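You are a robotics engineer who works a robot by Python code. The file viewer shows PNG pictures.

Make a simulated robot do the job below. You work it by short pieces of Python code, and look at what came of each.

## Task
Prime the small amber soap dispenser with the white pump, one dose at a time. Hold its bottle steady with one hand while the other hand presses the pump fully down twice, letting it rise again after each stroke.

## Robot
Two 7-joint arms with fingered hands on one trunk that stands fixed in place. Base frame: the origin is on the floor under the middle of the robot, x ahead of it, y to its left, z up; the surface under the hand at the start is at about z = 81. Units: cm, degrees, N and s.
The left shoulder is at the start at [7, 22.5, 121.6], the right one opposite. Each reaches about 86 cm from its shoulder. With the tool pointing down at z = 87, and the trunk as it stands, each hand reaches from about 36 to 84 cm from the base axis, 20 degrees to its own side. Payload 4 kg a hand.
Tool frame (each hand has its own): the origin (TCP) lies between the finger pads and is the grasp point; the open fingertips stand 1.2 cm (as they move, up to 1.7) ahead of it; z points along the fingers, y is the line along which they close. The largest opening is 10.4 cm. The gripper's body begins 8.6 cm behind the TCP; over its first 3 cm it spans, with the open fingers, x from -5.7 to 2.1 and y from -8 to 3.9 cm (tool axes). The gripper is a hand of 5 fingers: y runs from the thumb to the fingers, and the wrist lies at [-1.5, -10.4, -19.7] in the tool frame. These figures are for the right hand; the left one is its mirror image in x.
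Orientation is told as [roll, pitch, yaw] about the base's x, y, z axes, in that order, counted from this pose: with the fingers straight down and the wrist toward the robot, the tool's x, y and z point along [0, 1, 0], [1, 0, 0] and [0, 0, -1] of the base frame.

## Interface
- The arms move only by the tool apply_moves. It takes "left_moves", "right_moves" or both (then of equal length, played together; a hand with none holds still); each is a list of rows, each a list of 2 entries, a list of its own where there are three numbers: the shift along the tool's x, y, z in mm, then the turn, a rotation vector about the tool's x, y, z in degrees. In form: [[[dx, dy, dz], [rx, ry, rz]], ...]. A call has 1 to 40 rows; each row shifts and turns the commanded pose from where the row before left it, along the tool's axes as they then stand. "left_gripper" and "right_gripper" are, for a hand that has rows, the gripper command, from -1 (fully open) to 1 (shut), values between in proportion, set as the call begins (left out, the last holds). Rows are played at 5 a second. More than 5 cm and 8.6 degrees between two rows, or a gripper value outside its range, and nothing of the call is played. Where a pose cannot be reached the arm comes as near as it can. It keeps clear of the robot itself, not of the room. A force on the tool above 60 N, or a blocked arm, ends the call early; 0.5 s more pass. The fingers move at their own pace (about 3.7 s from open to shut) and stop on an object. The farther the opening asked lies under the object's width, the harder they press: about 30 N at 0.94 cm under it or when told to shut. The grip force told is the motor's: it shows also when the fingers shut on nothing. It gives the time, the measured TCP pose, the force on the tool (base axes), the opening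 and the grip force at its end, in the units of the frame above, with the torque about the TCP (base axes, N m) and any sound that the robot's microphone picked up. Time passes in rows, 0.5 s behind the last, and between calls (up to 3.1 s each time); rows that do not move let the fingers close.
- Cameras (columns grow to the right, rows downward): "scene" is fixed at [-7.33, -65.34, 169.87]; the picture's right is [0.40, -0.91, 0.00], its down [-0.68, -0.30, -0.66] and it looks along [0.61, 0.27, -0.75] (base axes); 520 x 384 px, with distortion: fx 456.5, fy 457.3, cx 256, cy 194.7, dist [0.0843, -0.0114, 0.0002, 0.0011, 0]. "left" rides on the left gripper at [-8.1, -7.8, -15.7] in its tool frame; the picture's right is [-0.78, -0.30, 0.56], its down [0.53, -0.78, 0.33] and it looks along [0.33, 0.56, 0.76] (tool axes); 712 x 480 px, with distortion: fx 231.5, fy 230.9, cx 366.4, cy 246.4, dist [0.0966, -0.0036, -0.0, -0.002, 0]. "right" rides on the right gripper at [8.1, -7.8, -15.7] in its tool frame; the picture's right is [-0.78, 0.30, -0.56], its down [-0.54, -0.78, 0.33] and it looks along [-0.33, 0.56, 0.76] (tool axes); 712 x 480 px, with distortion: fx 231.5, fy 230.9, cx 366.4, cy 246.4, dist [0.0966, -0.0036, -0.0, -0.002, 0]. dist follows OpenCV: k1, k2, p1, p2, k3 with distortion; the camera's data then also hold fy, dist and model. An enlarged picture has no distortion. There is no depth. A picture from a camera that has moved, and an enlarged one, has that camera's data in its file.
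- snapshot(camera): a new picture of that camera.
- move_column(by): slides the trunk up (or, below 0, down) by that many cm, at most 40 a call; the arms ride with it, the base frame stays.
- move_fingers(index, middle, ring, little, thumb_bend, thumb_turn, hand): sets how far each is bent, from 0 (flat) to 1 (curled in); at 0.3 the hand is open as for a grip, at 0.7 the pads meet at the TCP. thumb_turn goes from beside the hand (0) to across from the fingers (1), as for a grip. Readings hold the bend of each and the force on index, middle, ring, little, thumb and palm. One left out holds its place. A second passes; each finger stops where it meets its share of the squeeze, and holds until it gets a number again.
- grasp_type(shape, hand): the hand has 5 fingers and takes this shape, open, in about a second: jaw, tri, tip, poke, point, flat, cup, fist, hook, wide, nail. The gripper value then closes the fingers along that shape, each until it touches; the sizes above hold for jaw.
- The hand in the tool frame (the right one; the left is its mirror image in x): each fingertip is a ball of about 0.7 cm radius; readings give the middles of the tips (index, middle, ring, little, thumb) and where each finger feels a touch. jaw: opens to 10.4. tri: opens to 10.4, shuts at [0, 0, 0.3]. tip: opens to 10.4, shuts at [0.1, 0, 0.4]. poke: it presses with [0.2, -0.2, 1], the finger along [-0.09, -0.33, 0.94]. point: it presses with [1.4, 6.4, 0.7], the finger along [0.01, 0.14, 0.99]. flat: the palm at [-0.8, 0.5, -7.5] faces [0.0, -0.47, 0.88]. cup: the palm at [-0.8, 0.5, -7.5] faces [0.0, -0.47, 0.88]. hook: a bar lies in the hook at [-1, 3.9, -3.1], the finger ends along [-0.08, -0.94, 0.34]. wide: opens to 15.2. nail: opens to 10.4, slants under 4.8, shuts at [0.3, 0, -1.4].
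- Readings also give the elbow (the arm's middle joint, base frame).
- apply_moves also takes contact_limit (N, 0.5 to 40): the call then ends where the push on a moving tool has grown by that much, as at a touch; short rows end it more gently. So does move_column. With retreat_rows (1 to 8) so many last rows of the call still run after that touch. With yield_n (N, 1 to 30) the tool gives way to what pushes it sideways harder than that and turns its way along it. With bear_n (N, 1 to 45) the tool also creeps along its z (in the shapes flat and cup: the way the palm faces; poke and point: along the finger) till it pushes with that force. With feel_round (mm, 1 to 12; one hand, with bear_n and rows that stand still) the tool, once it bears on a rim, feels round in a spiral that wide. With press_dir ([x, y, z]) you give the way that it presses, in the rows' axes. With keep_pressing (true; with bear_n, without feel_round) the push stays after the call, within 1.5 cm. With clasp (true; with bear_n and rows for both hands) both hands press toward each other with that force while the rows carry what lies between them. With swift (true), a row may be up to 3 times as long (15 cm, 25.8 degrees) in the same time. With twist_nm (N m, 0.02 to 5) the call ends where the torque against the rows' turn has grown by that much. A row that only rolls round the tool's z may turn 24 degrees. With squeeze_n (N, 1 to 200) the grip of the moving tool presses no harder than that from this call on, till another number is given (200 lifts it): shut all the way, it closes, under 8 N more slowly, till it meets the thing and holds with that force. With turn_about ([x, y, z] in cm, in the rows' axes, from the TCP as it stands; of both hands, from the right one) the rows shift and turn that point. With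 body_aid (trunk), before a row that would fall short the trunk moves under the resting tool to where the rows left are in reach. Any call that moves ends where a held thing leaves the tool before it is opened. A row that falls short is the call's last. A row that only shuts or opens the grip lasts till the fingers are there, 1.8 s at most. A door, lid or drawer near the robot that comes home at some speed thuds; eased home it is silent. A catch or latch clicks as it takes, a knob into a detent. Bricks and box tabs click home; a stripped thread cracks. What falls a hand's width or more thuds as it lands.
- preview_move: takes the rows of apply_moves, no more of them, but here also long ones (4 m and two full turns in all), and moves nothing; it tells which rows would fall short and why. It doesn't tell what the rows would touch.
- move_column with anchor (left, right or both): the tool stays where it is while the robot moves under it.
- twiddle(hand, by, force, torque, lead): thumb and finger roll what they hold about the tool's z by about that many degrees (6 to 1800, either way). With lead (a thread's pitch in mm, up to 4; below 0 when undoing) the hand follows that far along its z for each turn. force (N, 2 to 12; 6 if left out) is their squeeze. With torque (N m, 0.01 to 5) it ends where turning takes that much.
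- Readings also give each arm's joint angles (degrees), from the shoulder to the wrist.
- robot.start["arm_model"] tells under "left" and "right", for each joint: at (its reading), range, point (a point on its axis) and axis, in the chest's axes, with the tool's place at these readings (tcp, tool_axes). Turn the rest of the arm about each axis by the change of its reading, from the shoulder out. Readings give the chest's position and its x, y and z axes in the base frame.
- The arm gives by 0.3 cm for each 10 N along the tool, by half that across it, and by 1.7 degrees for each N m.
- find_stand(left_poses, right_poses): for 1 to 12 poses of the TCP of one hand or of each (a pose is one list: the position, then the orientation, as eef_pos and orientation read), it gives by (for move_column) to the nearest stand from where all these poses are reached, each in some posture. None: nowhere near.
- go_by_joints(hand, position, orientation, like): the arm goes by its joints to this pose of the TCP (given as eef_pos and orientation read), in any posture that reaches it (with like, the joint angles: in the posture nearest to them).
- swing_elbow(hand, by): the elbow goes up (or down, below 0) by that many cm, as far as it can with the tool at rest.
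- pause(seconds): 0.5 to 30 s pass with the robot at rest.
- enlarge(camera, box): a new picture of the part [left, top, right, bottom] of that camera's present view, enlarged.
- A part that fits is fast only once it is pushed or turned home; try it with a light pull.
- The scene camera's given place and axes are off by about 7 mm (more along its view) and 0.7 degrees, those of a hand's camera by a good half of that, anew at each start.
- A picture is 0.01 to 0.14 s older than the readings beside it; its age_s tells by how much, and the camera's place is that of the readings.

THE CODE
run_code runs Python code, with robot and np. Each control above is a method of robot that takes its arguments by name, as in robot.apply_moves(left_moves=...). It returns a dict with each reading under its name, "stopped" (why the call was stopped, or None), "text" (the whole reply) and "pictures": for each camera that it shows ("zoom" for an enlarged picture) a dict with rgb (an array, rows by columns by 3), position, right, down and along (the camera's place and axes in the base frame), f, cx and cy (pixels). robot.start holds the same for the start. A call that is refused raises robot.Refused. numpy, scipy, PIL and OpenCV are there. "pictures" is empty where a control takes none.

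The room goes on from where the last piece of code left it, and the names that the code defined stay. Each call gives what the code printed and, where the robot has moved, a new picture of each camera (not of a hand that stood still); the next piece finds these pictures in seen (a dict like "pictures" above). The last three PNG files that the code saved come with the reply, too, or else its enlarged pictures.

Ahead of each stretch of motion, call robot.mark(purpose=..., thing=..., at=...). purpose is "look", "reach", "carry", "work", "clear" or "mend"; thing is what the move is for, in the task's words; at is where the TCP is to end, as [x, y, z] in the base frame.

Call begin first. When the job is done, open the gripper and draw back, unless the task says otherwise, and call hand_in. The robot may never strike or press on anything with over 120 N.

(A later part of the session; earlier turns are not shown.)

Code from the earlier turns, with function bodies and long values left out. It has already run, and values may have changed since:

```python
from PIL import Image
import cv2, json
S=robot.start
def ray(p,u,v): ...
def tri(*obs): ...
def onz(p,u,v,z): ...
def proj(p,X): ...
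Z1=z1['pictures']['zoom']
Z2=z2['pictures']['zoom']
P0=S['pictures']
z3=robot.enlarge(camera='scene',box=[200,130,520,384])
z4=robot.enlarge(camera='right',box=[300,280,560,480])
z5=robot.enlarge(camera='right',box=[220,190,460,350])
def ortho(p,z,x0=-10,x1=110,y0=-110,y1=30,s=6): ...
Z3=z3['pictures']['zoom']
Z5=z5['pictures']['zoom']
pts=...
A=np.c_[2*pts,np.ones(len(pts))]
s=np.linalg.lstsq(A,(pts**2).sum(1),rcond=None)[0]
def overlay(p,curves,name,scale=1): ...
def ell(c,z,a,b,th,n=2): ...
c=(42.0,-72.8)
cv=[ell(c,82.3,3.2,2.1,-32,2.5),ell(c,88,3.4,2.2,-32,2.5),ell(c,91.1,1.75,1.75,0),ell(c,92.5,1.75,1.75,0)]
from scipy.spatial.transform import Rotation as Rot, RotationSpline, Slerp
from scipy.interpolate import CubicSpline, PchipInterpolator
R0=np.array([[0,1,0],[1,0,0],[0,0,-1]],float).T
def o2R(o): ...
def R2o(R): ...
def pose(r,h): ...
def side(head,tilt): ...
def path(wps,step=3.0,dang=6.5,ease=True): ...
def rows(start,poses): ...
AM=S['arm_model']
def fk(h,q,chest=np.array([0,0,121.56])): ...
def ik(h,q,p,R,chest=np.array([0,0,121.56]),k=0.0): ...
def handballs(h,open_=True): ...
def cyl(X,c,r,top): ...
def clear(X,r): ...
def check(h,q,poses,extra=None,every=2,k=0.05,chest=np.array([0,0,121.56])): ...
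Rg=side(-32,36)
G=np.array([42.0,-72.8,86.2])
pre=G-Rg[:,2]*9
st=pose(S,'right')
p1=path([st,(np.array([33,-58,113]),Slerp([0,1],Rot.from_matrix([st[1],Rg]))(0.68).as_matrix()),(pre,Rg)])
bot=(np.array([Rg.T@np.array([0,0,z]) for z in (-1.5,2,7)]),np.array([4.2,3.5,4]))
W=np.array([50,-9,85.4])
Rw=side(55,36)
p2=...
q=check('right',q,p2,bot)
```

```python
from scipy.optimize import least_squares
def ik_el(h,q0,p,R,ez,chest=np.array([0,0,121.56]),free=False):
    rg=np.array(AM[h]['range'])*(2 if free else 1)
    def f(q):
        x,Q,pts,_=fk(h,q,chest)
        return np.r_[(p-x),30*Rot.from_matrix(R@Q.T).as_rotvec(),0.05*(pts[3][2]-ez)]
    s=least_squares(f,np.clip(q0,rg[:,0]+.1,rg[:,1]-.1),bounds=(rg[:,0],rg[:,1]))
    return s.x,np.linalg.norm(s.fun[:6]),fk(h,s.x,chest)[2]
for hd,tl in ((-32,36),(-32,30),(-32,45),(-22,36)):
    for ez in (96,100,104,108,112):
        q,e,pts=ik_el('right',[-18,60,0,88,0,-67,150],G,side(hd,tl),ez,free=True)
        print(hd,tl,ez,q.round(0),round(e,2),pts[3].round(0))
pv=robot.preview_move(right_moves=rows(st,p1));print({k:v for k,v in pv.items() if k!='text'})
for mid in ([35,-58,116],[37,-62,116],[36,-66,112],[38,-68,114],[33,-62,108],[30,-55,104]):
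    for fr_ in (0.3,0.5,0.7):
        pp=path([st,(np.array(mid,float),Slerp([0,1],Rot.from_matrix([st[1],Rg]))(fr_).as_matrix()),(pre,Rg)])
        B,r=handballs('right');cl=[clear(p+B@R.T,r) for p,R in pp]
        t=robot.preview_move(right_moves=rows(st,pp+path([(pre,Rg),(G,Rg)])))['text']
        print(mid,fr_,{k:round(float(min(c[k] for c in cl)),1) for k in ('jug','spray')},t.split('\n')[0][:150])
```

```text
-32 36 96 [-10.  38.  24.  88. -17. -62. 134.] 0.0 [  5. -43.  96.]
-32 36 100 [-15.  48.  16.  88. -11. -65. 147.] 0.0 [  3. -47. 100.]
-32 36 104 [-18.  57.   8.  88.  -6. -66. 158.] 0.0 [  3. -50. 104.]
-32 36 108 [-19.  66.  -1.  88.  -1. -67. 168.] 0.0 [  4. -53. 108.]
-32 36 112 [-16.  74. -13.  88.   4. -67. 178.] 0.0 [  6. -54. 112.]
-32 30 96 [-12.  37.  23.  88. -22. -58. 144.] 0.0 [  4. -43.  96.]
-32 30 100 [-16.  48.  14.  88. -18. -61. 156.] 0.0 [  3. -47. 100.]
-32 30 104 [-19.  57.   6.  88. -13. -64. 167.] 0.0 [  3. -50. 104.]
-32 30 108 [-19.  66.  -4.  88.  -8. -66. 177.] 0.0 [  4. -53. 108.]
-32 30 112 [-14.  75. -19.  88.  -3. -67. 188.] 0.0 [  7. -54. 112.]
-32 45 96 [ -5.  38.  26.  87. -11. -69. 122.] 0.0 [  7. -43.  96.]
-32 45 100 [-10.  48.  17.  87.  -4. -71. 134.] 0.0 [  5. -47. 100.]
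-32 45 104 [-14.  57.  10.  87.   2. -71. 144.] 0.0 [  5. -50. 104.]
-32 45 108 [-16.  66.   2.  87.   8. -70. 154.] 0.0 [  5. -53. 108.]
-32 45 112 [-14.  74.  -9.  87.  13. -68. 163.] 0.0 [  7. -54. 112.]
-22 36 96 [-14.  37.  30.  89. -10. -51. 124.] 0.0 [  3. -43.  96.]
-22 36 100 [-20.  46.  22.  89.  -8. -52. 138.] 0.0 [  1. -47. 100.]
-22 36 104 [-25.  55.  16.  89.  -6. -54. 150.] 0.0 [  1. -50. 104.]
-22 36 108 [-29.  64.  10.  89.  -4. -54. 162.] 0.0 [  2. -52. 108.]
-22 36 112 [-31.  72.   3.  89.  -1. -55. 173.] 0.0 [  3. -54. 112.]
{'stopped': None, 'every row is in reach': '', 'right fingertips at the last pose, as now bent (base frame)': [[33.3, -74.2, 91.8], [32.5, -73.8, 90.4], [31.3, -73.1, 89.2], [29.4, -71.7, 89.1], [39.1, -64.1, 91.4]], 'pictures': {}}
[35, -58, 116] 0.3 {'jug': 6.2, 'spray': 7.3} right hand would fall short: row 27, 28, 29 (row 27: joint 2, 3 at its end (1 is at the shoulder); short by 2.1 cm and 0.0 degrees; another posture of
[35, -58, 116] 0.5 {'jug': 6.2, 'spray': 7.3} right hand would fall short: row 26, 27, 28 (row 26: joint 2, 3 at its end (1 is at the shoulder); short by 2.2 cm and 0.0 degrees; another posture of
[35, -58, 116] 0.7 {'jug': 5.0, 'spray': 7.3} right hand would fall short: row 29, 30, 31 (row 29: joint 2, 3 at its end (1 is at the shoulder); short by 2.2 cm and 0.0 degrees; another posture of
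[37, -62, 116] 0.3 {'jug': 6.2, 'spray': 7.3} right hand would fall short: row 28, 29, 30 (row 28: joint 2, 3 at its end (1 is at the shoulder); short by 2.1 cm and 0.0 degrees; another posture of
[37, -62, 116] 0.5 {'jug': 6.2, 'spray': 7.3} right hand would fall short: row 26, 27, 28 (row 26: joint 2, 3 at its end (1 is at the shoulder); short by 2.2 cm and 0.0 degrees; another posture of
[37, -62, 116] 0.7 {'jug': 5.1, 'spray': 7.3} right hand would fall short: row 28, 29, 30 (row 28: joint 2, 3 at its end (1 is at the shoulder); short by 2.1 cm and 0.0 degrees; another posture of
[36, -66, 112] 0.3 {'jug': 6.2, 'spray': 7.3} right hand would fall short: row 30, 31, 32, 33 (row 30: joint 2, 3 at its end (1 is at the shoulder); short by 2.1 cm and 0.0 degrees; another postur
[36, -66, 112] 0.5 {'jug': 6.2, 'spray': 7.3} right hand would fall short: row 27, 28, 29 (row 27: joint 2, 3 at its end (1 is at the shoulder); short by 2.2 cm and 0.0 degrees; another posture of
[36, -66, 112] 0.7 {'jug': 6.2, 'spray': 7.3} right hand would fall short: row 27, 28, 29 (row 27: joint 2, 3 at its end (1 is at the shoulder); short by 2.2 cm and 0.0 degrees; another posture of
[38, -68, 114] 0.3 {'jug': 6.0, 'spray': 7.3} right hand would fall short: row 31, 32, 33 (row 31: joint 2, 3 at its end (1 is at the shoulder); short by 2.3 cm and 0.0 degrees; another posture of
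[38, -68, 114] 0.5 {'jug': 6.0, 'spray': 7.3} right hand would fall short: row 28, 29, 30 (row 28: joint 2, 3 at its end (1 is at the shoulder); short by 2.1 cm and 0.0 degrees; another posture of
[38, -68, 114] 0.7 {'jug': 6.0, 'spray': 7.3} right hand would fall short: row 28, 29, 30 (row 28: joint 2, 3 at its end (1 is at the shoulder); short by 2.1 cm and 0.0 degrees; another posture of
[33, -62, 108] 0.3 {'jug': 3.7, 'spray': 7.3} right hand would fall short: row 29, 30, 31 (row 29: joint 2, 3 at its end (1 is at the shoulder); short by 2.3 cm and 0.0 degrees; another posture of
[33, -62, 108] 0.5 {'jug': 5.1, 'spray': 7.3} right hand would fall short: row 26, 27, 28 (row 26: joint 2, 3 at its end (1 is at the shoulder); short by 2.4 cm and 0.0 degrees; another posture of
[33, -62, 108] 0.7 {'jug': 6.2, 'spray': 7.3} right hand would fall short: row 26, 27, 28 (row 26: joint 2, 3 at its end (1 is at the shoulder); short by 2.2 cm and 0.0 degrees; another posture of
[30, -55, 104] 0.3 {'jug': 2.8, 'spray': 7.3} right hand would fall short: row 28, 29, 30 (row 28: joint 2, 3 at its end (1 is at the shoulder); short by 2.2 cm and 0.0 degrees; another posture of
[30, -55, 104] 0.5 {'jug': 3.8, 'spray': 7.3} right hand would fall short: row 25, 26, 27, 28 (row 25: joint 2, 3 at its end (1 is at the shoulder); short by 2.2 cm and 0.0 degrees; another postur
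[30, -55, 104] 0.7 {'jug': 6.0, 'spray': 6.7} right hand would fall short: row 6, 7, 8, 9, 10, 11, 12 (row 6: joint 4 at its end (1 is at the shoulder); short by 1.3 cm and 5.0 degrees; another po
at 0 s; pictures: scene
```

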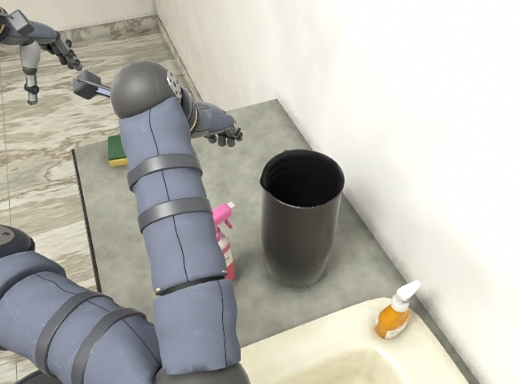

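```python
def jcheck(h,q0,q1,n=11,show=True):
    B,r=handballs(h);cs=[]
    for t in np.linspace(0,1,n):
        q=np.array(q0)*(1-t)+np.array(q1)*t
        p,R,pts,_=fk(h,q)
        X=np.vstack([p+B@R.T,np.linspace(pts[3],pts[5],6)]);rr=np.r_[r,[6]*6]
        c=clear(X,rr);cs.append(c)
        if show:print(round(t,2),p.round(1),'z',R[:,2].round(2),'wr',pts[5].round(0),'elb',pts[3].round(0),{a:round(float(b),1) for a,b in c.items()})
    return {k:round(float(min(c[k] for c in cs)),1) for k in cs[0]}
Rg=side(-32,40)
for tgt in (G-Rg[:,2]*12,np.array([33,-69,98.]),np.array([32,-70,104.]),np.array([33,-70,112.])):
    q1,e,pts=ik_el('right',[-18,60,20,100,0,-67,140],tgt,Rg,103)
    print(tgt,q1.round(0),e)
    print(jcheck('right',S['right_joint angles'],q1))
```

```text
[ 34.2  -67.93  93.91] [-36.  46.  36. 115.  -1. -79. 139.] 1.1949569886026327e-13
0.0 [ 35.3 -36.7 120.8] z [ 0. -0. -1.] wr [ 25. -38. 141.] elb [  3. -55. 126.] {'jug': 10.4, 'spray': 14.5, 'wall': 31.6, 'top': 37.5}
0.1 [ 39.4 -37.  119.7] z [ 0.06  0.05 -1.  ] wr [ 28. -38. 139.] elb [  6. -55. 125.] {'jug': 8.6, 'spray': 13.2, 'wall': 28.4, 'top': 36.2}
0.2 [ 43.2 -37.5 118.2] z [ 0.13  0.12 -0.98] wr [ 30. -38. 136.] elb [  9. -55. 123.] {'jug': 6.8, 'spray': 11.5, 'wall': 25.4, 'top': 34.5}
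0.3 [ 46.6 -38.5 116.3] z [ 0.22  0.19 -0.96] wr [ 33. -39. 134.] elb [ 10. -55. 120.] {'jug': 4.7, 'spray': 9.5, 'wall': 22.6, 'top': 32.0}
0.4 [ 49.3 -40.2 113.9] z [ 0.32  0.24 -0.92] wr [ 34. -40. 130.] elb [ 11. -55. 117.] {'jug': 1.9, 'spray': 7.2, 'wall': 19.9, 'top': 28.7}
0.5 [ 51.  -42.9 110.9] z [ 0.42  0.26 -0.87] wr [ 35. -41. 127.] elb [ 11. -54. 113.] {'jug': -1.6, 'spray': 5.7, 'wall': 17.1, 'top': 25.3}
0.6 [ 51.5 -46.7 107.4] z [ 0.53  0.23 -0.81] wr [ 36. -42. 122.] elb [  9. -53. 110.] {'jug': -5.0, 'spray': 5.9, 'wall': 14.3, 'top': 22.0}
0.7 [ 50.3 -51.4 103.5] z [ 0.62  0.14 -0.77] wr [ 35. -44. 118.] elb [  7. -52. 107.] {'jug': -5.3, 'spray': 6.3, 'wall': 12.4, 'top': 18.5}
0.8 [ 47.  -56.8  99.6] z [ 0.68 -0.   -0.73] wr [ 33. -46. 114.] elb [  4. -51. 105.] {'jug': -7.5, 'spray': 4.1, 'wall': 11.7, 'top': 14.3}
0.9 [ 41.6 -62.5  96.2] z [ 0.7  -0.19 -0.69] wr [ 30. -48. 109.] elb [ -0. -49. 103.] {'jug': -0.5, 'spray': 3.7, 'wall': 12.7, 'top': 10.8}
1.0 [ 34.2 -67.9  93.9] z [ 0.65 -0.41 -0.64] wr [ 26. -51. 105.] elb [ -5. -47. 103.] {'jug': 6.7, 'spray': 6.9, 'wall': 15.4, 'top': 8.8}
{'jug': -7.5, 'spray': 3.7, 'wall': 11.7, 'top': 8.8}
[ 33. -69.  98.] [-37.  46.  44. 118.   3. -82. 131.] 3.936918004856482e-14
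0.0 [ 35.3 -36.7 120.8] z [ 0. -0. -1.] wr [ 25. -38. 141.] elb [  3. -55. 126.] {'jug': 10.4, 'spray': 14.5, 'wall': 31.6, 'top': 37.5}
0.1 [ 39.2 -36.7 120. ] z [ 0.06  0.04 -1.  ] wr [ 27. -38. 139.] elb [  6. -55. 125.] {'jug': 9.0, 'spray': 13.5, 'wall': 28.7, 'top': 36.5}
0.2 [ 42.9 -37.  118.9] z [ 0.14  0.11 -0.98] wr [ 30. -38. 137.] elb [  9. -55. 123.] {'jug': 7.6, 'spray': 12.1, 'wall': 26.0, 'top': 34.8}
0.3 [ 46.1 -37.9 117.4] z [ 0.22  0.18 -0.96] wr [ 32. -38. 135.] elb [ 10. -55. 120.] {'jug': 5.9, 'spray': 10.4, 'wall': 23.3, 'top': 31.9}
0.4 [ 48.7 -39.5 115.4] z [ 0.32  0.24 -0.92] wr [ 33. -39. 132.] elb [ 11. -55. 117.] {'jug': 3.6, 'spray': 8.5, 'wall': 20.7, 'top': 28.6}
0.5 [ 50.4 -42.3 113. ] z [ 0.43  0.27 -0.86] wr [ 34. -41. 128.] elb [ 11. -54. 113.] {'jug': 0.6, 'spray': 6.9, 'wall': 18.1, 'top': 25.2}
0.6 [ 50.8 -46.3 110. ] z [ 0.54  0.25 -0.81] wr [ 34. -42. 125.] elb [  9. -53. 110.] {'jug': -2.9, 'spray': 6.2, 'wall': 15.1, 'top': 21.8}
0.7 [ 49.6 -51.3 106.5] z [ 0.63  0.16 -0.76] wr [ 34. -45. 121.] elb [  7. -52. 107.] {'jug': -4.5, 'spray': 7.2, 'wall': 12.8, 'top': 18.9}
0.8 [ 46.3 -57.1 103. ] z [ 0.69  0.01 -0.72] wr [ 32. -47. 117.] elb [  3. -51. 105.] {'jug': -6.6, 'spray': 7.3, 'wall': 11.9, 'top': 16.6}
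0.9 [ 40.8 -63.2  99.9] z [ 0.7  -0.18 -0.69] wr [ 29. -49. 113.] elb [ -1. -49. 103.] {'jug': 0.6, 'spray': 6.8, 'wall': 12.7, 'top': 14.6}
1.0 [ 33. -69.  98.] z [ 0.65 -0.41 -0.64] wr [ 25. -52. 110.] elb [ -5. -47. 103.] {'jug': 8.8, 'spray': 9.2, 'wall': 15.5, 'top': 12.9}
{'jug': -6.6, 'spray': 6.2, 'wall': 11.9, 'top': 12.9}
[ 32. -70. 104.] [-34.  46.  54. 121.   9. -87. 121.] 2.3622747407667754e-12
0.0 [ 35.3 -36.7 120.8] z [ 0. -0. -1.] wr [ 25. -38. 141.] elb [  3. -55. 126.] {'jug': 10.4, 'spray': 14.5, 'wall': 31.6, 'top': 37.5}
0.1 [ 38.9 -36.7 120.5] z [ 0.07  0.03 -1.  ] wr [ 27. -38. 139.] elb [  6. -55. 125.] {'jug': 9.6, 'spray': 13.9, 'wall': 29.0, 'top': 36.9}
0.2 [ 42.2 -36.9 119.9] z [ 0.15  0.09 -0.99] wr [ 29. -38. 138.] elb [  8. -55. 123.] {'jug': 8.9, 'spray': 13.0, 'wall': 26.5, 'top': 34.9}
0.3 [ 45.2 -37.7 119.1] z [ 0.23  0.16 -0.96] wr [ 31. -38. 136.] elb [ 10. -55. 120.] {'jug': 7.9, 'spray': 12.0, 'wall': 24.1, 'top': 32.2}
0.4 [ 47.6 -39.4 117.9] z [ 0.33  0.21 -0.92] wr [ 32. -39. 134.] elb [ 11. -55. 117.] {'jug': 6.5, 'spray': 10.7, 'wall': 21.5, 'top': 29.0}
0.5 [ 49.2 -42.3 116.3] z [ 0.44  0.24 -0.86] wr [ 32. -41. 131.] elb [ 11. -54. 114.] {'jug': 4.3, 'spray': 9.4, 'wall': 18.7, 'top': 25.6}
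0.6 [ 49.6 -46.4 114. ] z [ 0.54  0.23 -0.81] wr [ 33. -43. 128.] elb [  9. -53. 110.] {'jug': 1.5, 'spray': 8.4, 'wall': 15.8, 'top': 22.3}
0.7 [ 48.4 -51.7 111.3] z [ 0.64  0.15 -0.75] wr [ 32. -45. 125.] elb [  7. -52. 107.] {'jug': -1.1, 'spray': 8.5, 'wall': 13.3, 'top': 19.4}
0.8 [ 45.2 -57.7 108.3] z [ 0.7   0.01 -0.71] wr [ 30. -48. 121.] elb [  4. -51. 105.] {'jug': -3.3, 'spray': 10.8, 'wall': 12.1, 'top': 17.1}
0.9 [ 39.8 -64.  105.7] z [ 0.71 -0.18 -0.68] wr [ 28. -50. 118.] elb [  0. -49. 104.] {'jug': 2.0, 'spray': 11.6, 'wall': 12.7, 'top': 15.5}
1.0 [ 32. -70. 104.] z [ 0.65 -0.41 -0.64] wr [ 24. -53. 116.] elb [ -4. -48. 103.] {'jug': 11.1, 'spray': 13.1, 'wall': 15.5, 'top': 15.0}
{'jug': -3.3, 'spray': 8.4, 'wall': 12.1, 'top': 15.0}
[ 33. -70. 112.] [ -19.   51.   57.  121.   11. -100.  108.] 7.897544244727284e-14
0.0 [ 35.3 -36.7 120.8] z [ 0. -0. -1.] wr [ 25. -38. 141.] elb [  3. -55. 126.] {'jug': 10.4, 'spray': 14.5, 'wall': 31.6, 'top': 37.5}
0.1 [ 38.4 -37.2 121.3] z [ 0.08  0.   -1.  ] wr [ 26. -38. 140.] elb [  6. -55. 125.] {'jug': 10.5, 'spray': 14.6, 'wall': 29.0, 'top': 37.2}
0.2 [ 41.4 -37.9 121.7] z [ 0.17  0.03 -0.99] wr [ 28. -38. 139.] elb [  8. -55. 123.] {'jug': 11.0, 'spray': 14.6, 'wall': 26.5, 'top': 35.5}
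0.3 [ 44.  -39.2 122. ] z [ 0.26  0.07 -0.96] wr [ 29. -38. 138.] elb [ 10. -55. 121.] {'jug': 11.3, 'spray': 14.5, 'wall': 24.1, 'top': 33.2}
0.4 [ 46.  -41.2 122. ] z [ 0.36  0.11 -0.93] wr [ 30. -39. 137.] elb [ 11. -55. 118.] {'jug': 10.5, 'spray': 14.3, 'wall': 21.4, 'top': 30.5}
0.5 [ 47.4 -44.2 121.6] z [ 0.46  0.13 -0.88] wr [ 30. -41. 136.] elb [ 11. -55. 116.] {'jug': 8.9, 'spray': 13.9, 'wall': 18.6, 'top': 27.6}
0.6 [ 47.8 -48.2 120.5] z [ 0.56  0.12 -0.82] wr [ 31. -43. 134.] elb [ 11. -54. 113.] {'jug': 7.5, 'spray': 13.6, 'wall': 15.9, 'top': 24.5}
0.7 [ 46.9 -53.2 118.9] z [ 0.64  0.06 -0.76] wr [ 30. -45. 131.] elb [ 10. -53. 110.] {'jug': 6.3, 'spray': 13.9, 'wall': 13.4, 'top': 21.6}
0.8 [ 44.3 -58.8 116.7] z [ 0.7  -0.06 -0.71] wr [ 29. -47. 129.] elb [  8. -52. 107.] {'jug': 4.5, 'spray': 15.3, 'wall': 12.0, 'top': 18.9}
0.9 [ 39.7 -64.6 114.3] z [ 0.71 -0.21 -0.68] wr [ 27. -50. 126.] elb [  5. -51. 105.] {'jug': 3.9, 'spray': 16.3, 'wall': 12.3, 'top': 16.7}
1.0 [ 33. -70. 112.] z [ 0.65 -0.41 -0.64] wr [ 25. -53. 124.] elb [  2. -49. 103.] {'jug': 10.5, 'spray': 17.1, 'wall': 14.8, 'top': 15.0}
{'jug': 3.9, 'spray': 13.6, 'wall': 12.0, 'top': 15.0}
at 0 s; pictures: none, as the robot has not moved
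```

```python
for tgt in ([30,-68,114],[30,-70,116],[28,-70,112],[31,-66,116],[31,-68,118]):
  for hd,tl in ((-32,40),(-32,55),(-20,50),(-40,50)):
    for ez in (104,110):
        q1,e,pts=ik_el('right',[-18,60,40,120,0,-90,120],np.array(tgt,float),side(hd,tl),ez)
        print(tgt,hd,tl,ez,q1.round(0),round(e,2),jcheck('right',S['right_joint angles'],q1,21,False))
```

```text
[30, -68, 114] -32 40 104 [ -25.   52.   65.  127.   16. -104.  109.] 0.0 {'jug': 4.4, 'spray': 12.7, 'wall': 14.9, 'top': 16.0}
[30, -68, 114] -32 40 110 [-48.  56.  75. 127.  25. -99. 123.] 0.0 {'jug': 2.0, 'spray': 9.5, 'wall': 15.8, 'top': 21.6}
[30, -68, 114] -32 55 104 [ -29.   62.   66.  119.   26. -115.  106.] 0.04 {'jug': 4.7, 'spray': 12.5, 'wall': 15.3, 'top': 21.3}
[30, -68, 114] -32 55 110 [ -32.   63.   68.  119.   28. -114.  108.] 0.0 {'jug': 4.4, 'spray': 12.1, 'wall': 15.5, 'top': 22.0}
[30, -68, 114] -20 50 104 [ -20.   53.   69.  122.   26. -106.   90.] 0.0 {'jug': 6.0, 'spray': 14.3, 'wall': 14.5, 'top': 16.0}
[30, -68, 114] -20 50 110 [-46.  57.  81. 122.  36. -98. 104.] 0.0 {'jug': 3.3, 'spray': 10.5, 'wall': 15.3, 'top': 21.7}
[30, -68, 114] -40 50 104 [ -39.   65.   69.  121.   26. -115.  122.] 0.06 {'jug': 3.1, 'spray': 10.9, 'wall': 16.0, 'top': 23.7}
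[30, -68, 114] -40 50 110 [ -40.   65.   69.  121.   26. -115.  122.] 0.01 {'jug': 3.1, 'spray': 10.8, 'wall': 16.0, 'top': 23.8}
[30, -70, 116] -32 40 104 [ -19.   53.   65.  123.   15. -104.  103.] 0.0 {'jug': 7.2, 'spray': 14.5, 'wall': 13.5, 'top': 16.0}
[30, -70, 116] -32 40 110 [-44.  58.  77. 123.  26. -99. 118.] 0.0 {'jug': 4.4, 'spray': 11.8, 'wall': 14.2, 'top': 21.8}
[30, -70, 116] -32 55 104 [ -24.   64.   66.  115.   24. -115.  101.] 0.04 {'jug': 7.1, 'spray': 14.5, 'wall': 13.9, 'top': 21.6}
[30, -70, 116] -32 55 110 [ -25.   65.   67.  115.   25. -115.  102.] 0.0 {'jug': 6.9, 'spray': 14.5, 'wall': 13.9, 'top': 22.0}
[30, -70, 116] -20 50 104 [ -10.   54.   67.  117.   22. -108.   82.] 0.0 {'jug': 9.1, 'spray': 14.5, 'wall': 13.1, 'top': 16.0}
[30, -70, 116] -20 50 110 [-41.  59.  81. 117.  36. -99.  98.] 0.0 {'jug': 5.6, 'spray': 13.2, 'wall': 13.7, 'top': 21.9}
[30, -70, 116] -40 50 104 [ -33.   66.   68.  117.   24. -115.  115.] 0.06 {'jug': 5.6, 'spray': 13.4, 'wall': 14.4, 'top': 23.4}
[30, -70, 116] -40 50 110 [ -34.   66.   69.  116.   24. -115.  116.] 0.01 {'jug': 5.6, 'spray': 13.4, 'wall': 14.5, 'top': 23.6}
[28, -70, 112] -32 40 104 [-34.  48.  70. 126.  18. -97. 110.] 0.0 {'jug': 2.8, 'spray': 11.4, 'wall': 14.2, 'top': 16.0}
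[28, -70, 112] -32 40 110 [-53.  52.  78. 126.  26. -91. 123.] 0.0 {'jug': -0.2, 'spray': 8.1, 'wall': 15.2, 'top': 20.7}
[28, -70, 112] -32 55 104 [ -16.   54.   63.  118.   15. -113.   93.] 0.0 {'jug': 5.4, 'spray': 14.5, 'wall': 13.8, 'top': 16.0}
[28, -70, 112] -32 55 110 [ -42.   59.   75.  118.   30. -107.  108.] 0.0 {'jug': 2.4, 'spray': 10.5, 'wall': 15.0, 'top': 21.9}
[28, -70, 112] -20 50 104 [-29.  50.  75. 121.  29. -99.  90.] 0.0 {'jug': 4.4, 'spray': 12.8, 'wall': 13.9, 'top': 16.0}
[28, -70, 112] -20 50 110 [-52.  53.  83. 121.  37. -90. 103.] 0.0 {'jug': 1.2, 'spray': 9.1, 'wall': 14.7, 'top': 21.0}
[28, -70, 112] -40 50 104 [ -17.   54.   60.  120.   10. -114.  103.] 0.0 {'jug': 4.7, 'spray': 13.9, 'wall': 14.0, 'top': 16.0}
[28, -70, 112] -40 50 110 [ -42.   60.   71.  120.   24. -110.  119.] 0.0 {'jug': 1.7, 'spray': 10.1, 'wall': 15.2, 'top': 22.0}
[31, -66, 116] -32 40 104 [ -17.   54.   60.  129.   14. -111.  107.] 0.0 {'jug': 6.3, 'spray': 14.0, 'wall': 15.9, 'top': 16.0}
[31, -66, 116] -32 40 110 [ -42.   60.   73.  129.   25. -106.  122.] 0.0 {'jug': 4.0, 'spray': 10.8, 'wall': 16.7, 'top': 22.0}
[31, -66, 116] -32 55 104 [ -48.   69.   79.  121.   37. -115.  117.] 0.07 {'jug': 4.5, 'spray': 11.2, 'wall': 17.1, 'top': 26.5}
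[31, -66, 116] -32 55 110 [ -48.   69.   80.  121.   37. -115.  117.] 0.03 {'jug': 4.5, 'spray': 11.2, 'wall': 17.1, 'top': 26.6}
[31, -66, 116] -20 50 104 [ -10.   55.   63.  124.   22. -113.   87.] 0.0 {'jug': 7.9, 'spray': 14.5, 'wall': 15.5, 'top': 16.0}
[31, -66, 116] -20 50 110 [ -40.   60.   78.  124.   36. -105.  104.] 0.0 {'jug': 5.3, 'spray': 12.0, 'wall': 16.2, 'top': 22.0}
[31, -66, 116] -40 50 104 [ -62.   71.   86.  122.   37. -115.  133.] 0.09 {'jug': 3.0, 'spray': 9.6, 'wall': 17.9, 'top': 28.5}
[31, -66, 116] -40 50 110 [ -63.   71.   87.  122.   37. -115.  133.] 0.05 {'jug': 2.9, 'spray': 9.5, 'wall': 17.9, 'top': 28.6}
[31, -68, 118] -32 40 104 [  -9.   55.   60.  125.   12. -111.   99.] 0.0 {'jug': 9.1, 'spray': 14.5, 'wall': 14.6, 'top': 16.0}
[31, -68, 118] -32 40 110 [ -37.   61.   74.  125.   25. -106.  117.] 0.0 {'jug': 6.4, 'spray': 13.2, 'wall': 15.2, 'top': 22.0}
[31, -68, 118] -32 55 104 [ -44.   71.   80.  116.   35. -115.  112.] 0.07 {'jug': 6.6, 'spray': 13.5, 'wall': 15.5, 'top': 26.8}
[31, -68, 118] -32 55 110 [ -44.   71.   80.  116.   35. -115.  112.] 0.03 {'jug': 6.6, 'spray': 13.5, 'wall': 15.6, 'top': 26.9}
[31, -68, 118] -20 50 104 [   2.   55.   60.  119.   17. -115.   78.] 0.0 {'jug': 10.4, 'spray': 14.5, 'wall': 14.2, 'top': 16.1}
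[31, -68, 118] -20 50 110 [ -34.   62.   78.  119.   35. -106.   98.] 0.0 {'jug': 7.7, 'spray': 14.5, 'wall': 14.7, 'top': 22.0}
[31, -68, 118] -40 50 104 [ -58.   72.   86.  118.   35. -115.  126.] 0.08 {'jug': 5.1, 'spray': 11.9, 'wall': 16.2, 'top': 28.6}
[31, -68, 118] -40 50 110 [ -58.   72.   87.  118.   35. -115.  127.] 0.05 {'jug': 5.1, 'spray': 11.8, 'wall': 16.2, 'top': 28.7}
at 0 s; pictures: none, as the robot has not moved
```

```python
V=np.array([31,-70,118.]);Rv=side(-25,42)
q1,e,pts=ik_el('right',[-18,60,40,120,0,-90,120],V,Rv,105.5)
print(q1,jcheck('right',S['right_joint angles'],q1,21,False))
robot.mark(purpose='reach',thing='amber soap dispenser',at=[42.0,-72.8,86.2])
r=robot.go_by_joints(hand='right',position=V.tolist(),orientation=R2o(Rv).tolist(),like=q1.tolist())
print(r['text'])
```

```text
[ -18.22   56.44   68.66  119.91   22.59 -103.62   96.1 ] {'jug': 9.0, 'spray': 14.5, 'wall': 13.1, 'top': 17.5}
time_s: 4.5
left_eef_pos: [44.04, -2.17, 120.19]
left_orientation: [0.0, -0.1, -0.1]
left_wrist_force: [-0.3, -0.2, -0.1]
left_torque: [-0.01, 0.01, 0.0]
left_width: 10.35
left_grasp_force: 0.1
left_shape: jaw
left_bend: [0.3, 0.3, 0.3, 0.3, 0.3, 0.97]
left_finger forces: [0.0, 0.0, 0.1, 0.1, 0.0, 0.0]
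left_fingertips: [[-0.61, 5.73, 0.28], [1.08, 5.87, 0.42], [2.79, 6.08, -0.06], [4.27, 5.74, -1.89], [0.02, -5.9, 0.21]]
left_joint angles: [130.1, 17.2, -95.4, 110.6, -88.9, 84.8, -86.8]
left_elbow: [31.92, 30.13, 142.14]
right_eef_pos: [31.0, -69.92, 117.93]
right_orientation: [48.2, 0.1, -115.1]
right_wrist_force: [0.1, 0.1, -0.1]
right_torque: [0.02, 0.0, 0.03]
right_width: 10.38
right_grasp_force: 0.2
right_shape: jaw
right_bend: [0.3, 0.3, 0.3, 0.3, 0.3, 0.97]
right_finger forces: [0.0, 0.0, 0.0, 0.1, 0.0, 0.0]
right_fingertips: [[0.62, 5.8, 0.31], [-1.07, 5.9, 0.46], [-2.74, 5.94, 0.01], [-4.32, 5.76, -1.96], [0.01, -5.92, 0.14]]
right_joint angles: [-62.7, 60.6, 92.0, 120.0, 38.2, -91.1, 117.5]
right_elbow: [-5.87, -52.04, 115.14]
trunk travel left (down, up): [-71.1, 22.9]
chest position: [-0.03, -0.05, 121.55]
chest axes: [[1.0, 0.0, 0.0], [0.0, 1.0, 0.0002], [0.0, -0.0002, 1.0]]
at 5 s; pictures: scene, right
```

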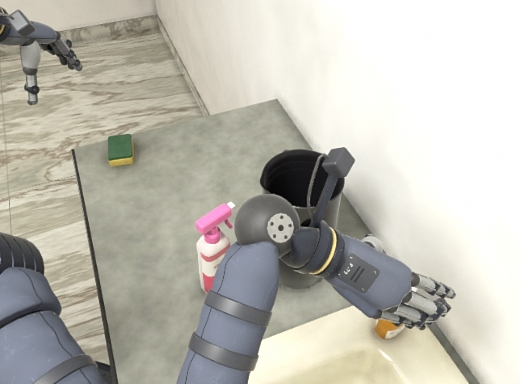

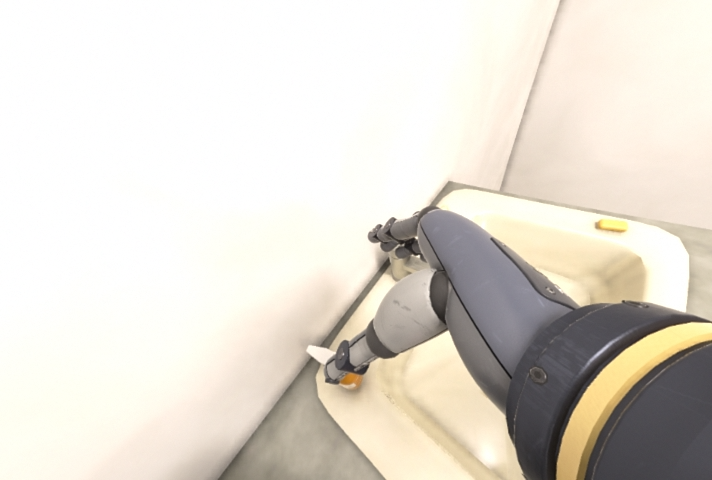

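```python
print(jcheck('right',S['right_joint angles'],r['right_joint angles'],21,False))
seen1=seen
Rg=side(-32,40);G=np.array([42.0,-72.8,86.2]);pre=G-Rg[:,2]*8
st=pose(r,'right')
p1=path([st,(np.array([33,-69,101.]),side(-30,40)),(pre,Rg)])
q=check('right',r['right_joint angles'],p1+path([(pre,Rg),(G,Rg)]))
print(robot.preview_move(right_moves=rows(st,p1+path([(pre,Rg),(G,Rg)])))['text'])
z=robot.enlarge(camera='scene',box=[170,130,360,300]);Z6=z['pictures']['zoom']
z=robot.enlarge(camera='right',box=[290,230,450,410]);Z7=z['pictures']['zoom']
```

```text
{'jug': 3.3, 'spray': 11.2, 'wall': 14.1, 'top': 25.2}
0 [ 31.  -69.8 117. ] [-57.  60.  87. 121.  36. -92. 117.] e0.000 elb [ -5. -52. 113.] {'jug': 13.3, 'spray': 24.3, 'wall': 15.6, 'top': 25.4}
2 [ 31.3 -69.4 112.5] [-47.  55.  74. 123.  27. -91. 118.] e0.000 elb [ -5. -51. 109.] {'jug': 11.5, 'spray': 20.2, 'wall': 15.9, 'top': 21.4}
4 [ 31.9 -69.1 107. ] [-38.  49.  61. 123.  17. -88. 119.] e0.000 elb [ -5. -49. 105.] {'jug': 10.6, 'spray': 15.4, 'wall': 15.8, 'top': 17.1}
6 [ 32.9 -69.  101.6] [-30.  42.  50. 121.   6. -84. 118.] e0.000 elb [ -4. -46. 101.] {'jug': 9.8, 'spray': 11.3, 'wall': 15.3, 'top': 12.6}
8 [ 34.5 -69.1  96.3] [-22.  35.  42. 115.  -4. -79. 117.] e0.000 elb [ -1. -43.  97.] {'jug': 7.4, 'spray': 8.3, 'wall': 14.2, 'top': 8.6}
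10 [ 36.4 -69.5  92.2] [-14.  29.  39. 109. -12. -73. 114.] e0.000 elb [  2. -40.  94.] {'jug': 5.5, 'spray': 6.9, 'wall': 12.7, 'top': 5.8}
12 [ 37.4 -69.9  90.8] [ -9.  25.  39. 105. -15. -70. 110.] e0.000 elb [  4. -38.  92.] {'jug': 4.9, 'spray': 6.8, 'wall': 11.7, 'top': 4.4}
14 [ 40.3 -71.7  87.9] [ -1.  23.  39.  95. -20. -63. 109.] e0.000 elb [  8. -37.  92.] {'jug': 3.2, 'spray': 6.4, 'wall': 8.4, 'top': 2.8}
16 [ 42.  -72.8  86.2] [  4.  22.  40.  88. -24. -58. 107.] e0.000 elb [ 11. -36.  92.] {'jug': 1.8, 'spray': 5.9, 'wall': 6.4, 'top': 1.1}
every row is in reach
right fingertips at the last pose, as now bent (base frame): [[39.4, -78.1, 86.5], [38.4, -77.7, 85.1], [37.2, -76.9, 84.1], [35.3, -75.5, 84.2], [45.2, -67.9, 86.1]]
at 5 s; pictures: scene, 037_zoom.png, 038_zoom.png
```

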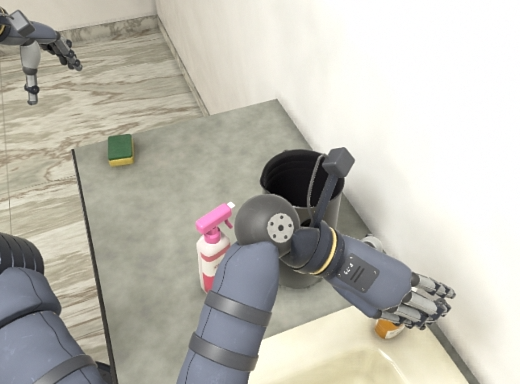

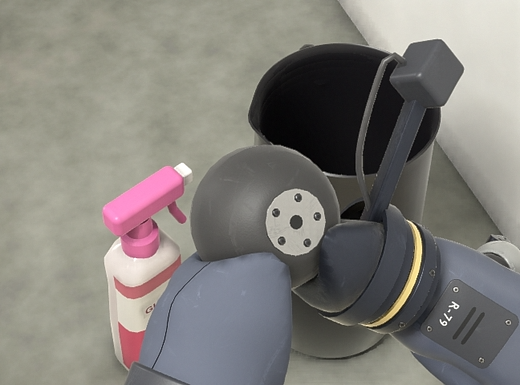

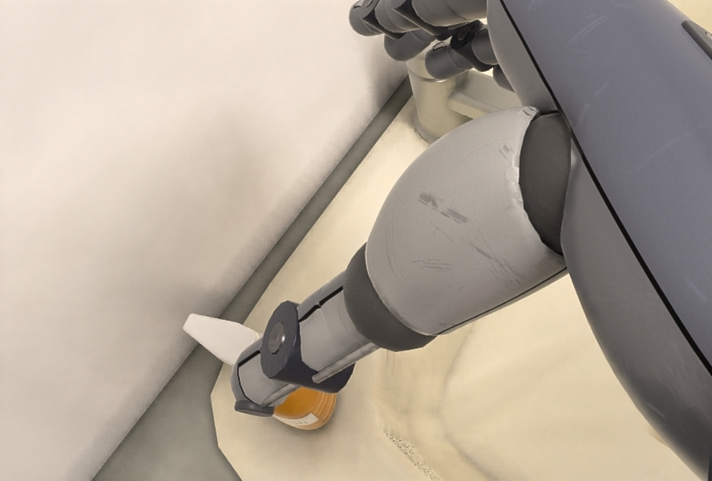

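```python
def show(r,hs=('right',)):
    print('t',r['time_s'],'stopped',r['stopped'])
    known=('_eef_pos','_orientation','_wrist_force','_torque','_width','_grasp_force','_bend','_finger forces','_fingertips','_joint angles','_elbow','_shape')
    for l in r['text'].split('\n'):
        if l.startswith(('time_s','trunk travel','chest axes')):continue
        o=[h for h in ('left','right') if h not in hs]
        if any(l.startswith(h+k+':') for h in o for k in known):continue
        print(l)
robot.mark(purpose='reach',thing='amber soap dispenser',at=G.tolist())
p1=path([st,(np.array([33,-69.3,101.]),side(-30,40)),(pre,Rg)],step=2.6)
r=robot.apply_moves(right_moves=rows(st,p1),right_gripper=-0.5)
show(r)
p=robot.snapshot(camera='right')['pictures']['right']
uv=proj(p,np.array([[42,-72.8,82],[42,-72.8,95.6],[45.1,-74.7,95.6]]));print(uv)
```

```text
t 7.5 stopped None
right_eef_pos: [36.62, -69.51, 91.36]
right_orientation: [49.7, -0.1, -121.9]
right_wrist_force: [-0.5, -0.3, -0.5]
right_torque: [0.02, -0.03, -0.02]
right_width: 7.97
right_grasp_force: 0.0
right_shape: jaw
right_bend: [0.4, 0.4, 0.4, 0.41, 0.39, 0.99]
right_finger forces: [0.1, 0.1, 0.0, 0.0, 0.1, 0.0]
right_fingertips: [[0.56, 4.65, 0.4], [-1.14, 4.63, 0.39], [-2.68, 4.7, -0.01], [-4.15, 4.76, -1.52], [-0.05, -4.73, 0.27]]
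right_joint angles: [-35.5, 54.3, 28.2, 107.4, 0.4, -76.1, 147.7]
right_elbow: [-2.02, -49.9, 105.65]
right joints allow a turn about the tool's z of: [110.0, -110.0]
chest position: [-0.01, -0.05, 121.55]
[[333.73 319.91]
 [274.35 251.46]
 [237.9  247.35]]
at 8 s; pictures: scene, right
```

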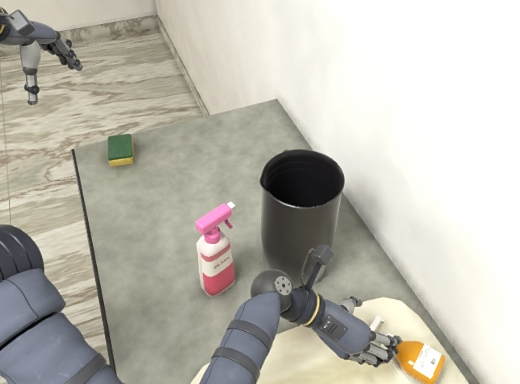

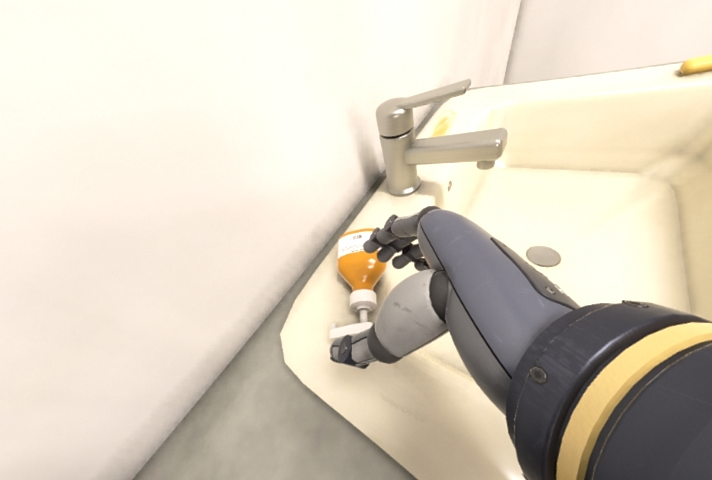

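```python
print(r['text'])
seen2=seen
Z8=robot.enlarge(camera='scene',box=[330,284,465,384])['pictures']['zoom']
Z9=robot.enlarge(camera='right',box=[270,210,470,375])['pictures']['zoom']
```

```text
time_s: 7.5
left_eef_pos: [44.07, -2.17, 120.18]
left_orientation: [0.0, -0.1, -0.1]
left_wrist_force: [0.1, 0.3, 0.3]
left_torque: [-0.02, 0.02, -0.04]
left_width: 10.35
left_grasp_force: 0.1
left_shape: jaw
left_bend: [0.3, 0.3, 0.3, 0.3, 0.3, 0.97]
left_finger forces: [0.0, 0.0, 0.0, 0.0, 0.0, 0.1]
left_fingertips: [[-0.61, 5.73, 0.28], [1.08, 5.87, 0.42], [2.79, 6.08, -0.06], [4.27, 5.74, -1.89], [0.02, -5.9, 0.21]]
left_joint angles: [130.1, 17.2, -95.4, 110.6, -88.9, 84.7, -86.8]
left_elbow: [31.92, 30.13, 142.14]
right_eef_pos: [36.62, -69.51, 91.36]
right_orientation: [49.7, -0.1, -121.9]
right_wrist_force: [-0.5, -0.3, -0.5]
right_torque: [0.02, -0.03, -0.02]
right_width: 7.97
right_grasp_force: 0.0
right_shape: jaw
right_bend: [0.4, 0.4, 0.4, 0.41, 0.39, 0.99]
right_finger forces: [0.1, 0.1, 0.0, 0.0, 0.1, 0.0]
right_fingertips: [[0.56, 4.65, 0.4], [-1.14, 4.63, 0.39], [-2.68, 4.7, -0.01], [-4.15, 4.76, -1.52], [-0.05, -4.73, 0.27]]
right_joint angles: [-35.5, 54.3, 28.2, 107.4, 0.4, -76.1, 147.7]
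right_elbow: [-2.02, -49.9, 105.65]
right joints allow a turn about the tool's z of: [110.0, -110.0]
trunk travel left (down, up): [-71.1, 22.9]
chest position: [-0.01, -0.05, 121.55]
chest axes: [[1.0, 0.0, -0.0002], [0.0, 1.0, 0.0002], [0.0002, -0.0002, 1.0]]
at 8 s; pictures: 043_zoom.png, 044_zoom.png
```

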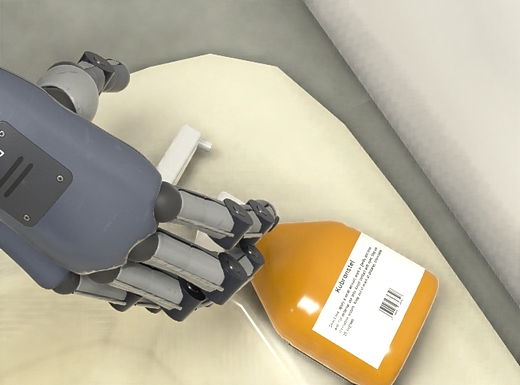

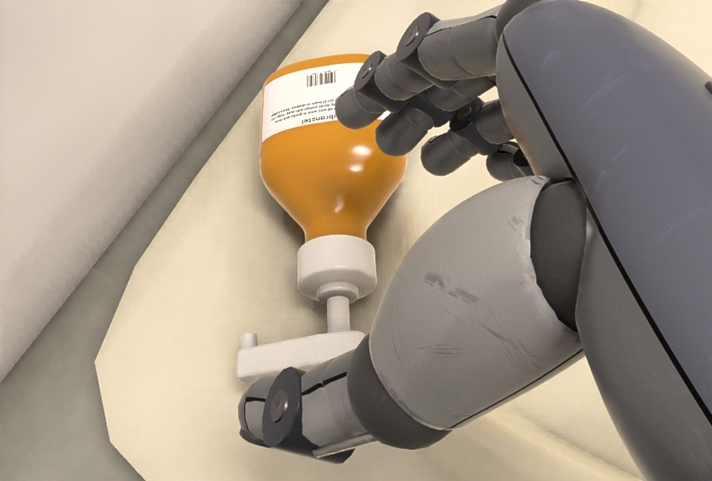

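```python
print('outlet',tri((Z8,209,148),(Z9,249,335)))
print('barcode',tri((Z8,391,303),(Z9,321,79)))
print('label top corner wall side',tri((Z8,360,232),(Z9,261,141)))
print('label bottom corner wall side',tri((Z8,424,268),(Z9,263,87)))
print('l of name',tri((Z8,352,263),(Z9,303,119)))
print('nozzle tip top corner',tri((Z8,187,125),(Z9,238,372)))
A=robot.enlarge(camera='scene',box=[385,330,455,384])['pictures']['zoom']
B=robot.enlarge(camera='right',box=[320,222,410,290])['pictures']['zoom']
C=robot.enlarge(camera='right',box=[315,280,405,345])['pictures']['zoom']
```

```text
outlet (array([ 41.63, -71.51,  83.76]), array([0.07, 0.07]))
barcode (array([ 36.07, -81.15,  85.76]), array([0.14, 0.14]))
label top corner wall side (array([ 39.38, -79.27,  85.22]), array([0.09, 0.09]))
label bottom corner wall side (array([ 38.78, -82.45,  85.2 ]), array([0.12, 0.12]))
l of name (array([ 37.28, -79.09,  85.88]), array([0.1, 0.1]))
nozzle tip top corner (array([ 42.16, -70.11,  84.19]), array([0.11, 0.11]))
at 8 s; pictures: 045_zoom.png, 046_zoom.png, 047_zoom.png
```

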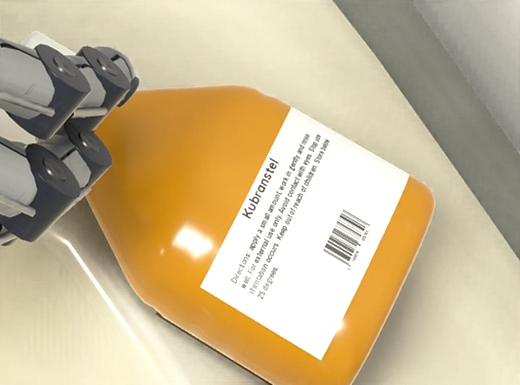

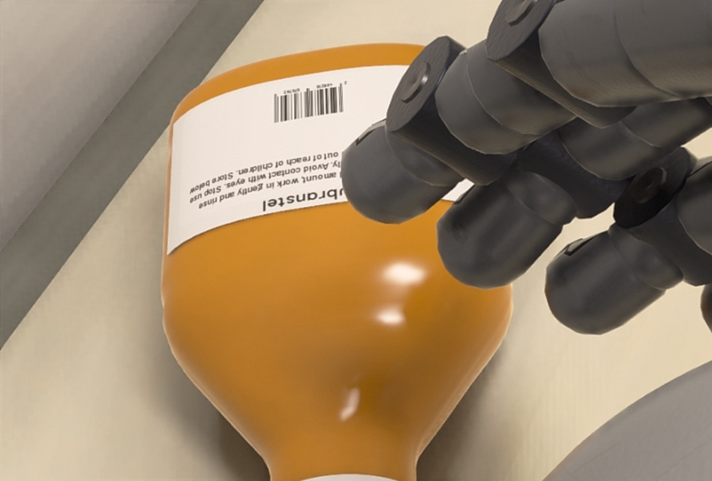

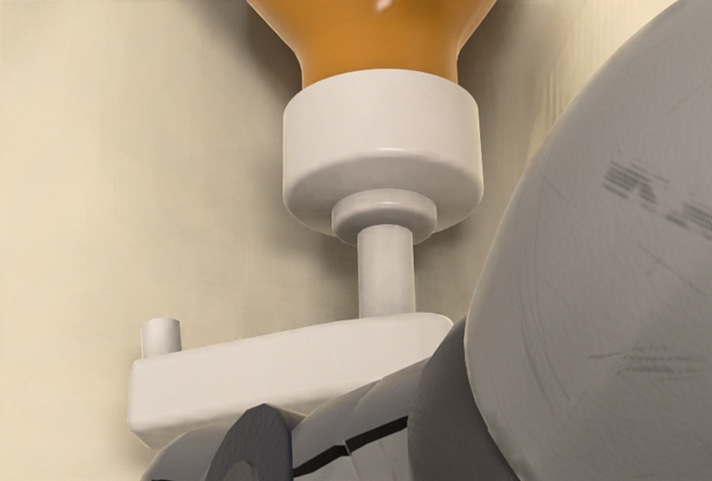

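```python
zc=83.75
for n,(u,v) in dict(collarL0=(283,115),collarR0=(479,105),collarL1=(283,195),collarR1=(483,188),stem_low=(385,236),stem_hi=(387,325),outlet=(160,325)).items(): print(n,onz(C,u,v,zc))
for n,(u,v) in dict(shL=(162,305),shR=(513,300),baseL=(175,112),neckL=(268,470),neckR=(418,465)).items(): print(n,onz(B,u,v,zc))
for n,(u,v) in dict(sh_wall=(250,88),sh_basin=(142,303),base_wall=(435,205),base_basin=(335,392)).items(): print(n,onz(A,u,v,zc))
for n,(u,v) in dict(l1=(291,106),l2=(408,175),l3=(321,359),l4=(201,287)).items(): print(n,onz(A,u,v,85.2))
def bottle_curves(o,Rb):
    # bottle frame: x nozzle, z up, origin base centre
    cv=[ell((0,0),0.2,3.25,2.0,0,2.5),ell((0,0),5.6,3.3,2.05,0,2.5),ell((0,0),9.3,1.55,1.55,0),ell((0,0),10.7,1.55,1.55,0),
        np.array([[0,0,0],[0,0,13.9]])]
    for z in (13.0,13.9): cv.append(np.array([[-1,1.05,z],[1,1.05,z],[3.8,.5,z],[3.8,-.5,z],[1,-1.05,z],[-1,-1.05,z],[-1,1.05,z]]))
    return [o+c@Rb.T for c in cv]
def lying(hd):
    h=np.radians(hd);z=np.array([np.cos(h),np.sin(h),0]);x=np.array([np.sin(h),-np.cos(h),0]);return np.stack([x,np.cross(z,x),z],1)
ob=np.array([35.9,-83.0,83.75]);Rb=lying(78)
overlay(Z8,bottle_curves(ob,Rb),'a.png',2);overlay(Z9,bottle_curves(ob,Rb),'b.png',1.5)
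Image.fromarray(ortho(seen2['right'],81.7,0,70,-120,-50,12)).save('o.png')
```

```text
collarL0 [ 39.08 -74.16  83.75]
collarR0 [ 36.06 -73.17  83.75]
collarL1 [ 39.35 -72.82  83.75]
collarR1 [ 36.38 -71.82  83.75]
stem_low [ 37.99 -71.61  83.75]
stem_hi [ 38.28 -70.28  83.75]
outlet [ 41.57 -71.44  83.75]
shL [ 39.87 -79.23  83.75]
shR [ 33.62 -76.64  83.75]
baseL [ 38.77 -84.08  83.75]
neckL [ 38.63 -74.95  83.75]
neckR [ 36.13 -74.06  83.75]
sh_wall [ 40.4  -78.5   83.75]
sh_basin [ 33.38 -77.06  83.75]
base_wall [ 39.11 -83.61  83.75]
base_basin [ 33.1  -82.05  83.75]
l1 [ 39.53 -79.38  85.2 ]
l2 [ 38.86 -82.53  85.2 ]
l3 [ 33.11 -81.3   85.2 ]
l4 [ 33.72 -78.16  85.2 ]
at 8 s; pictures: a.png, b.png, o.png
```

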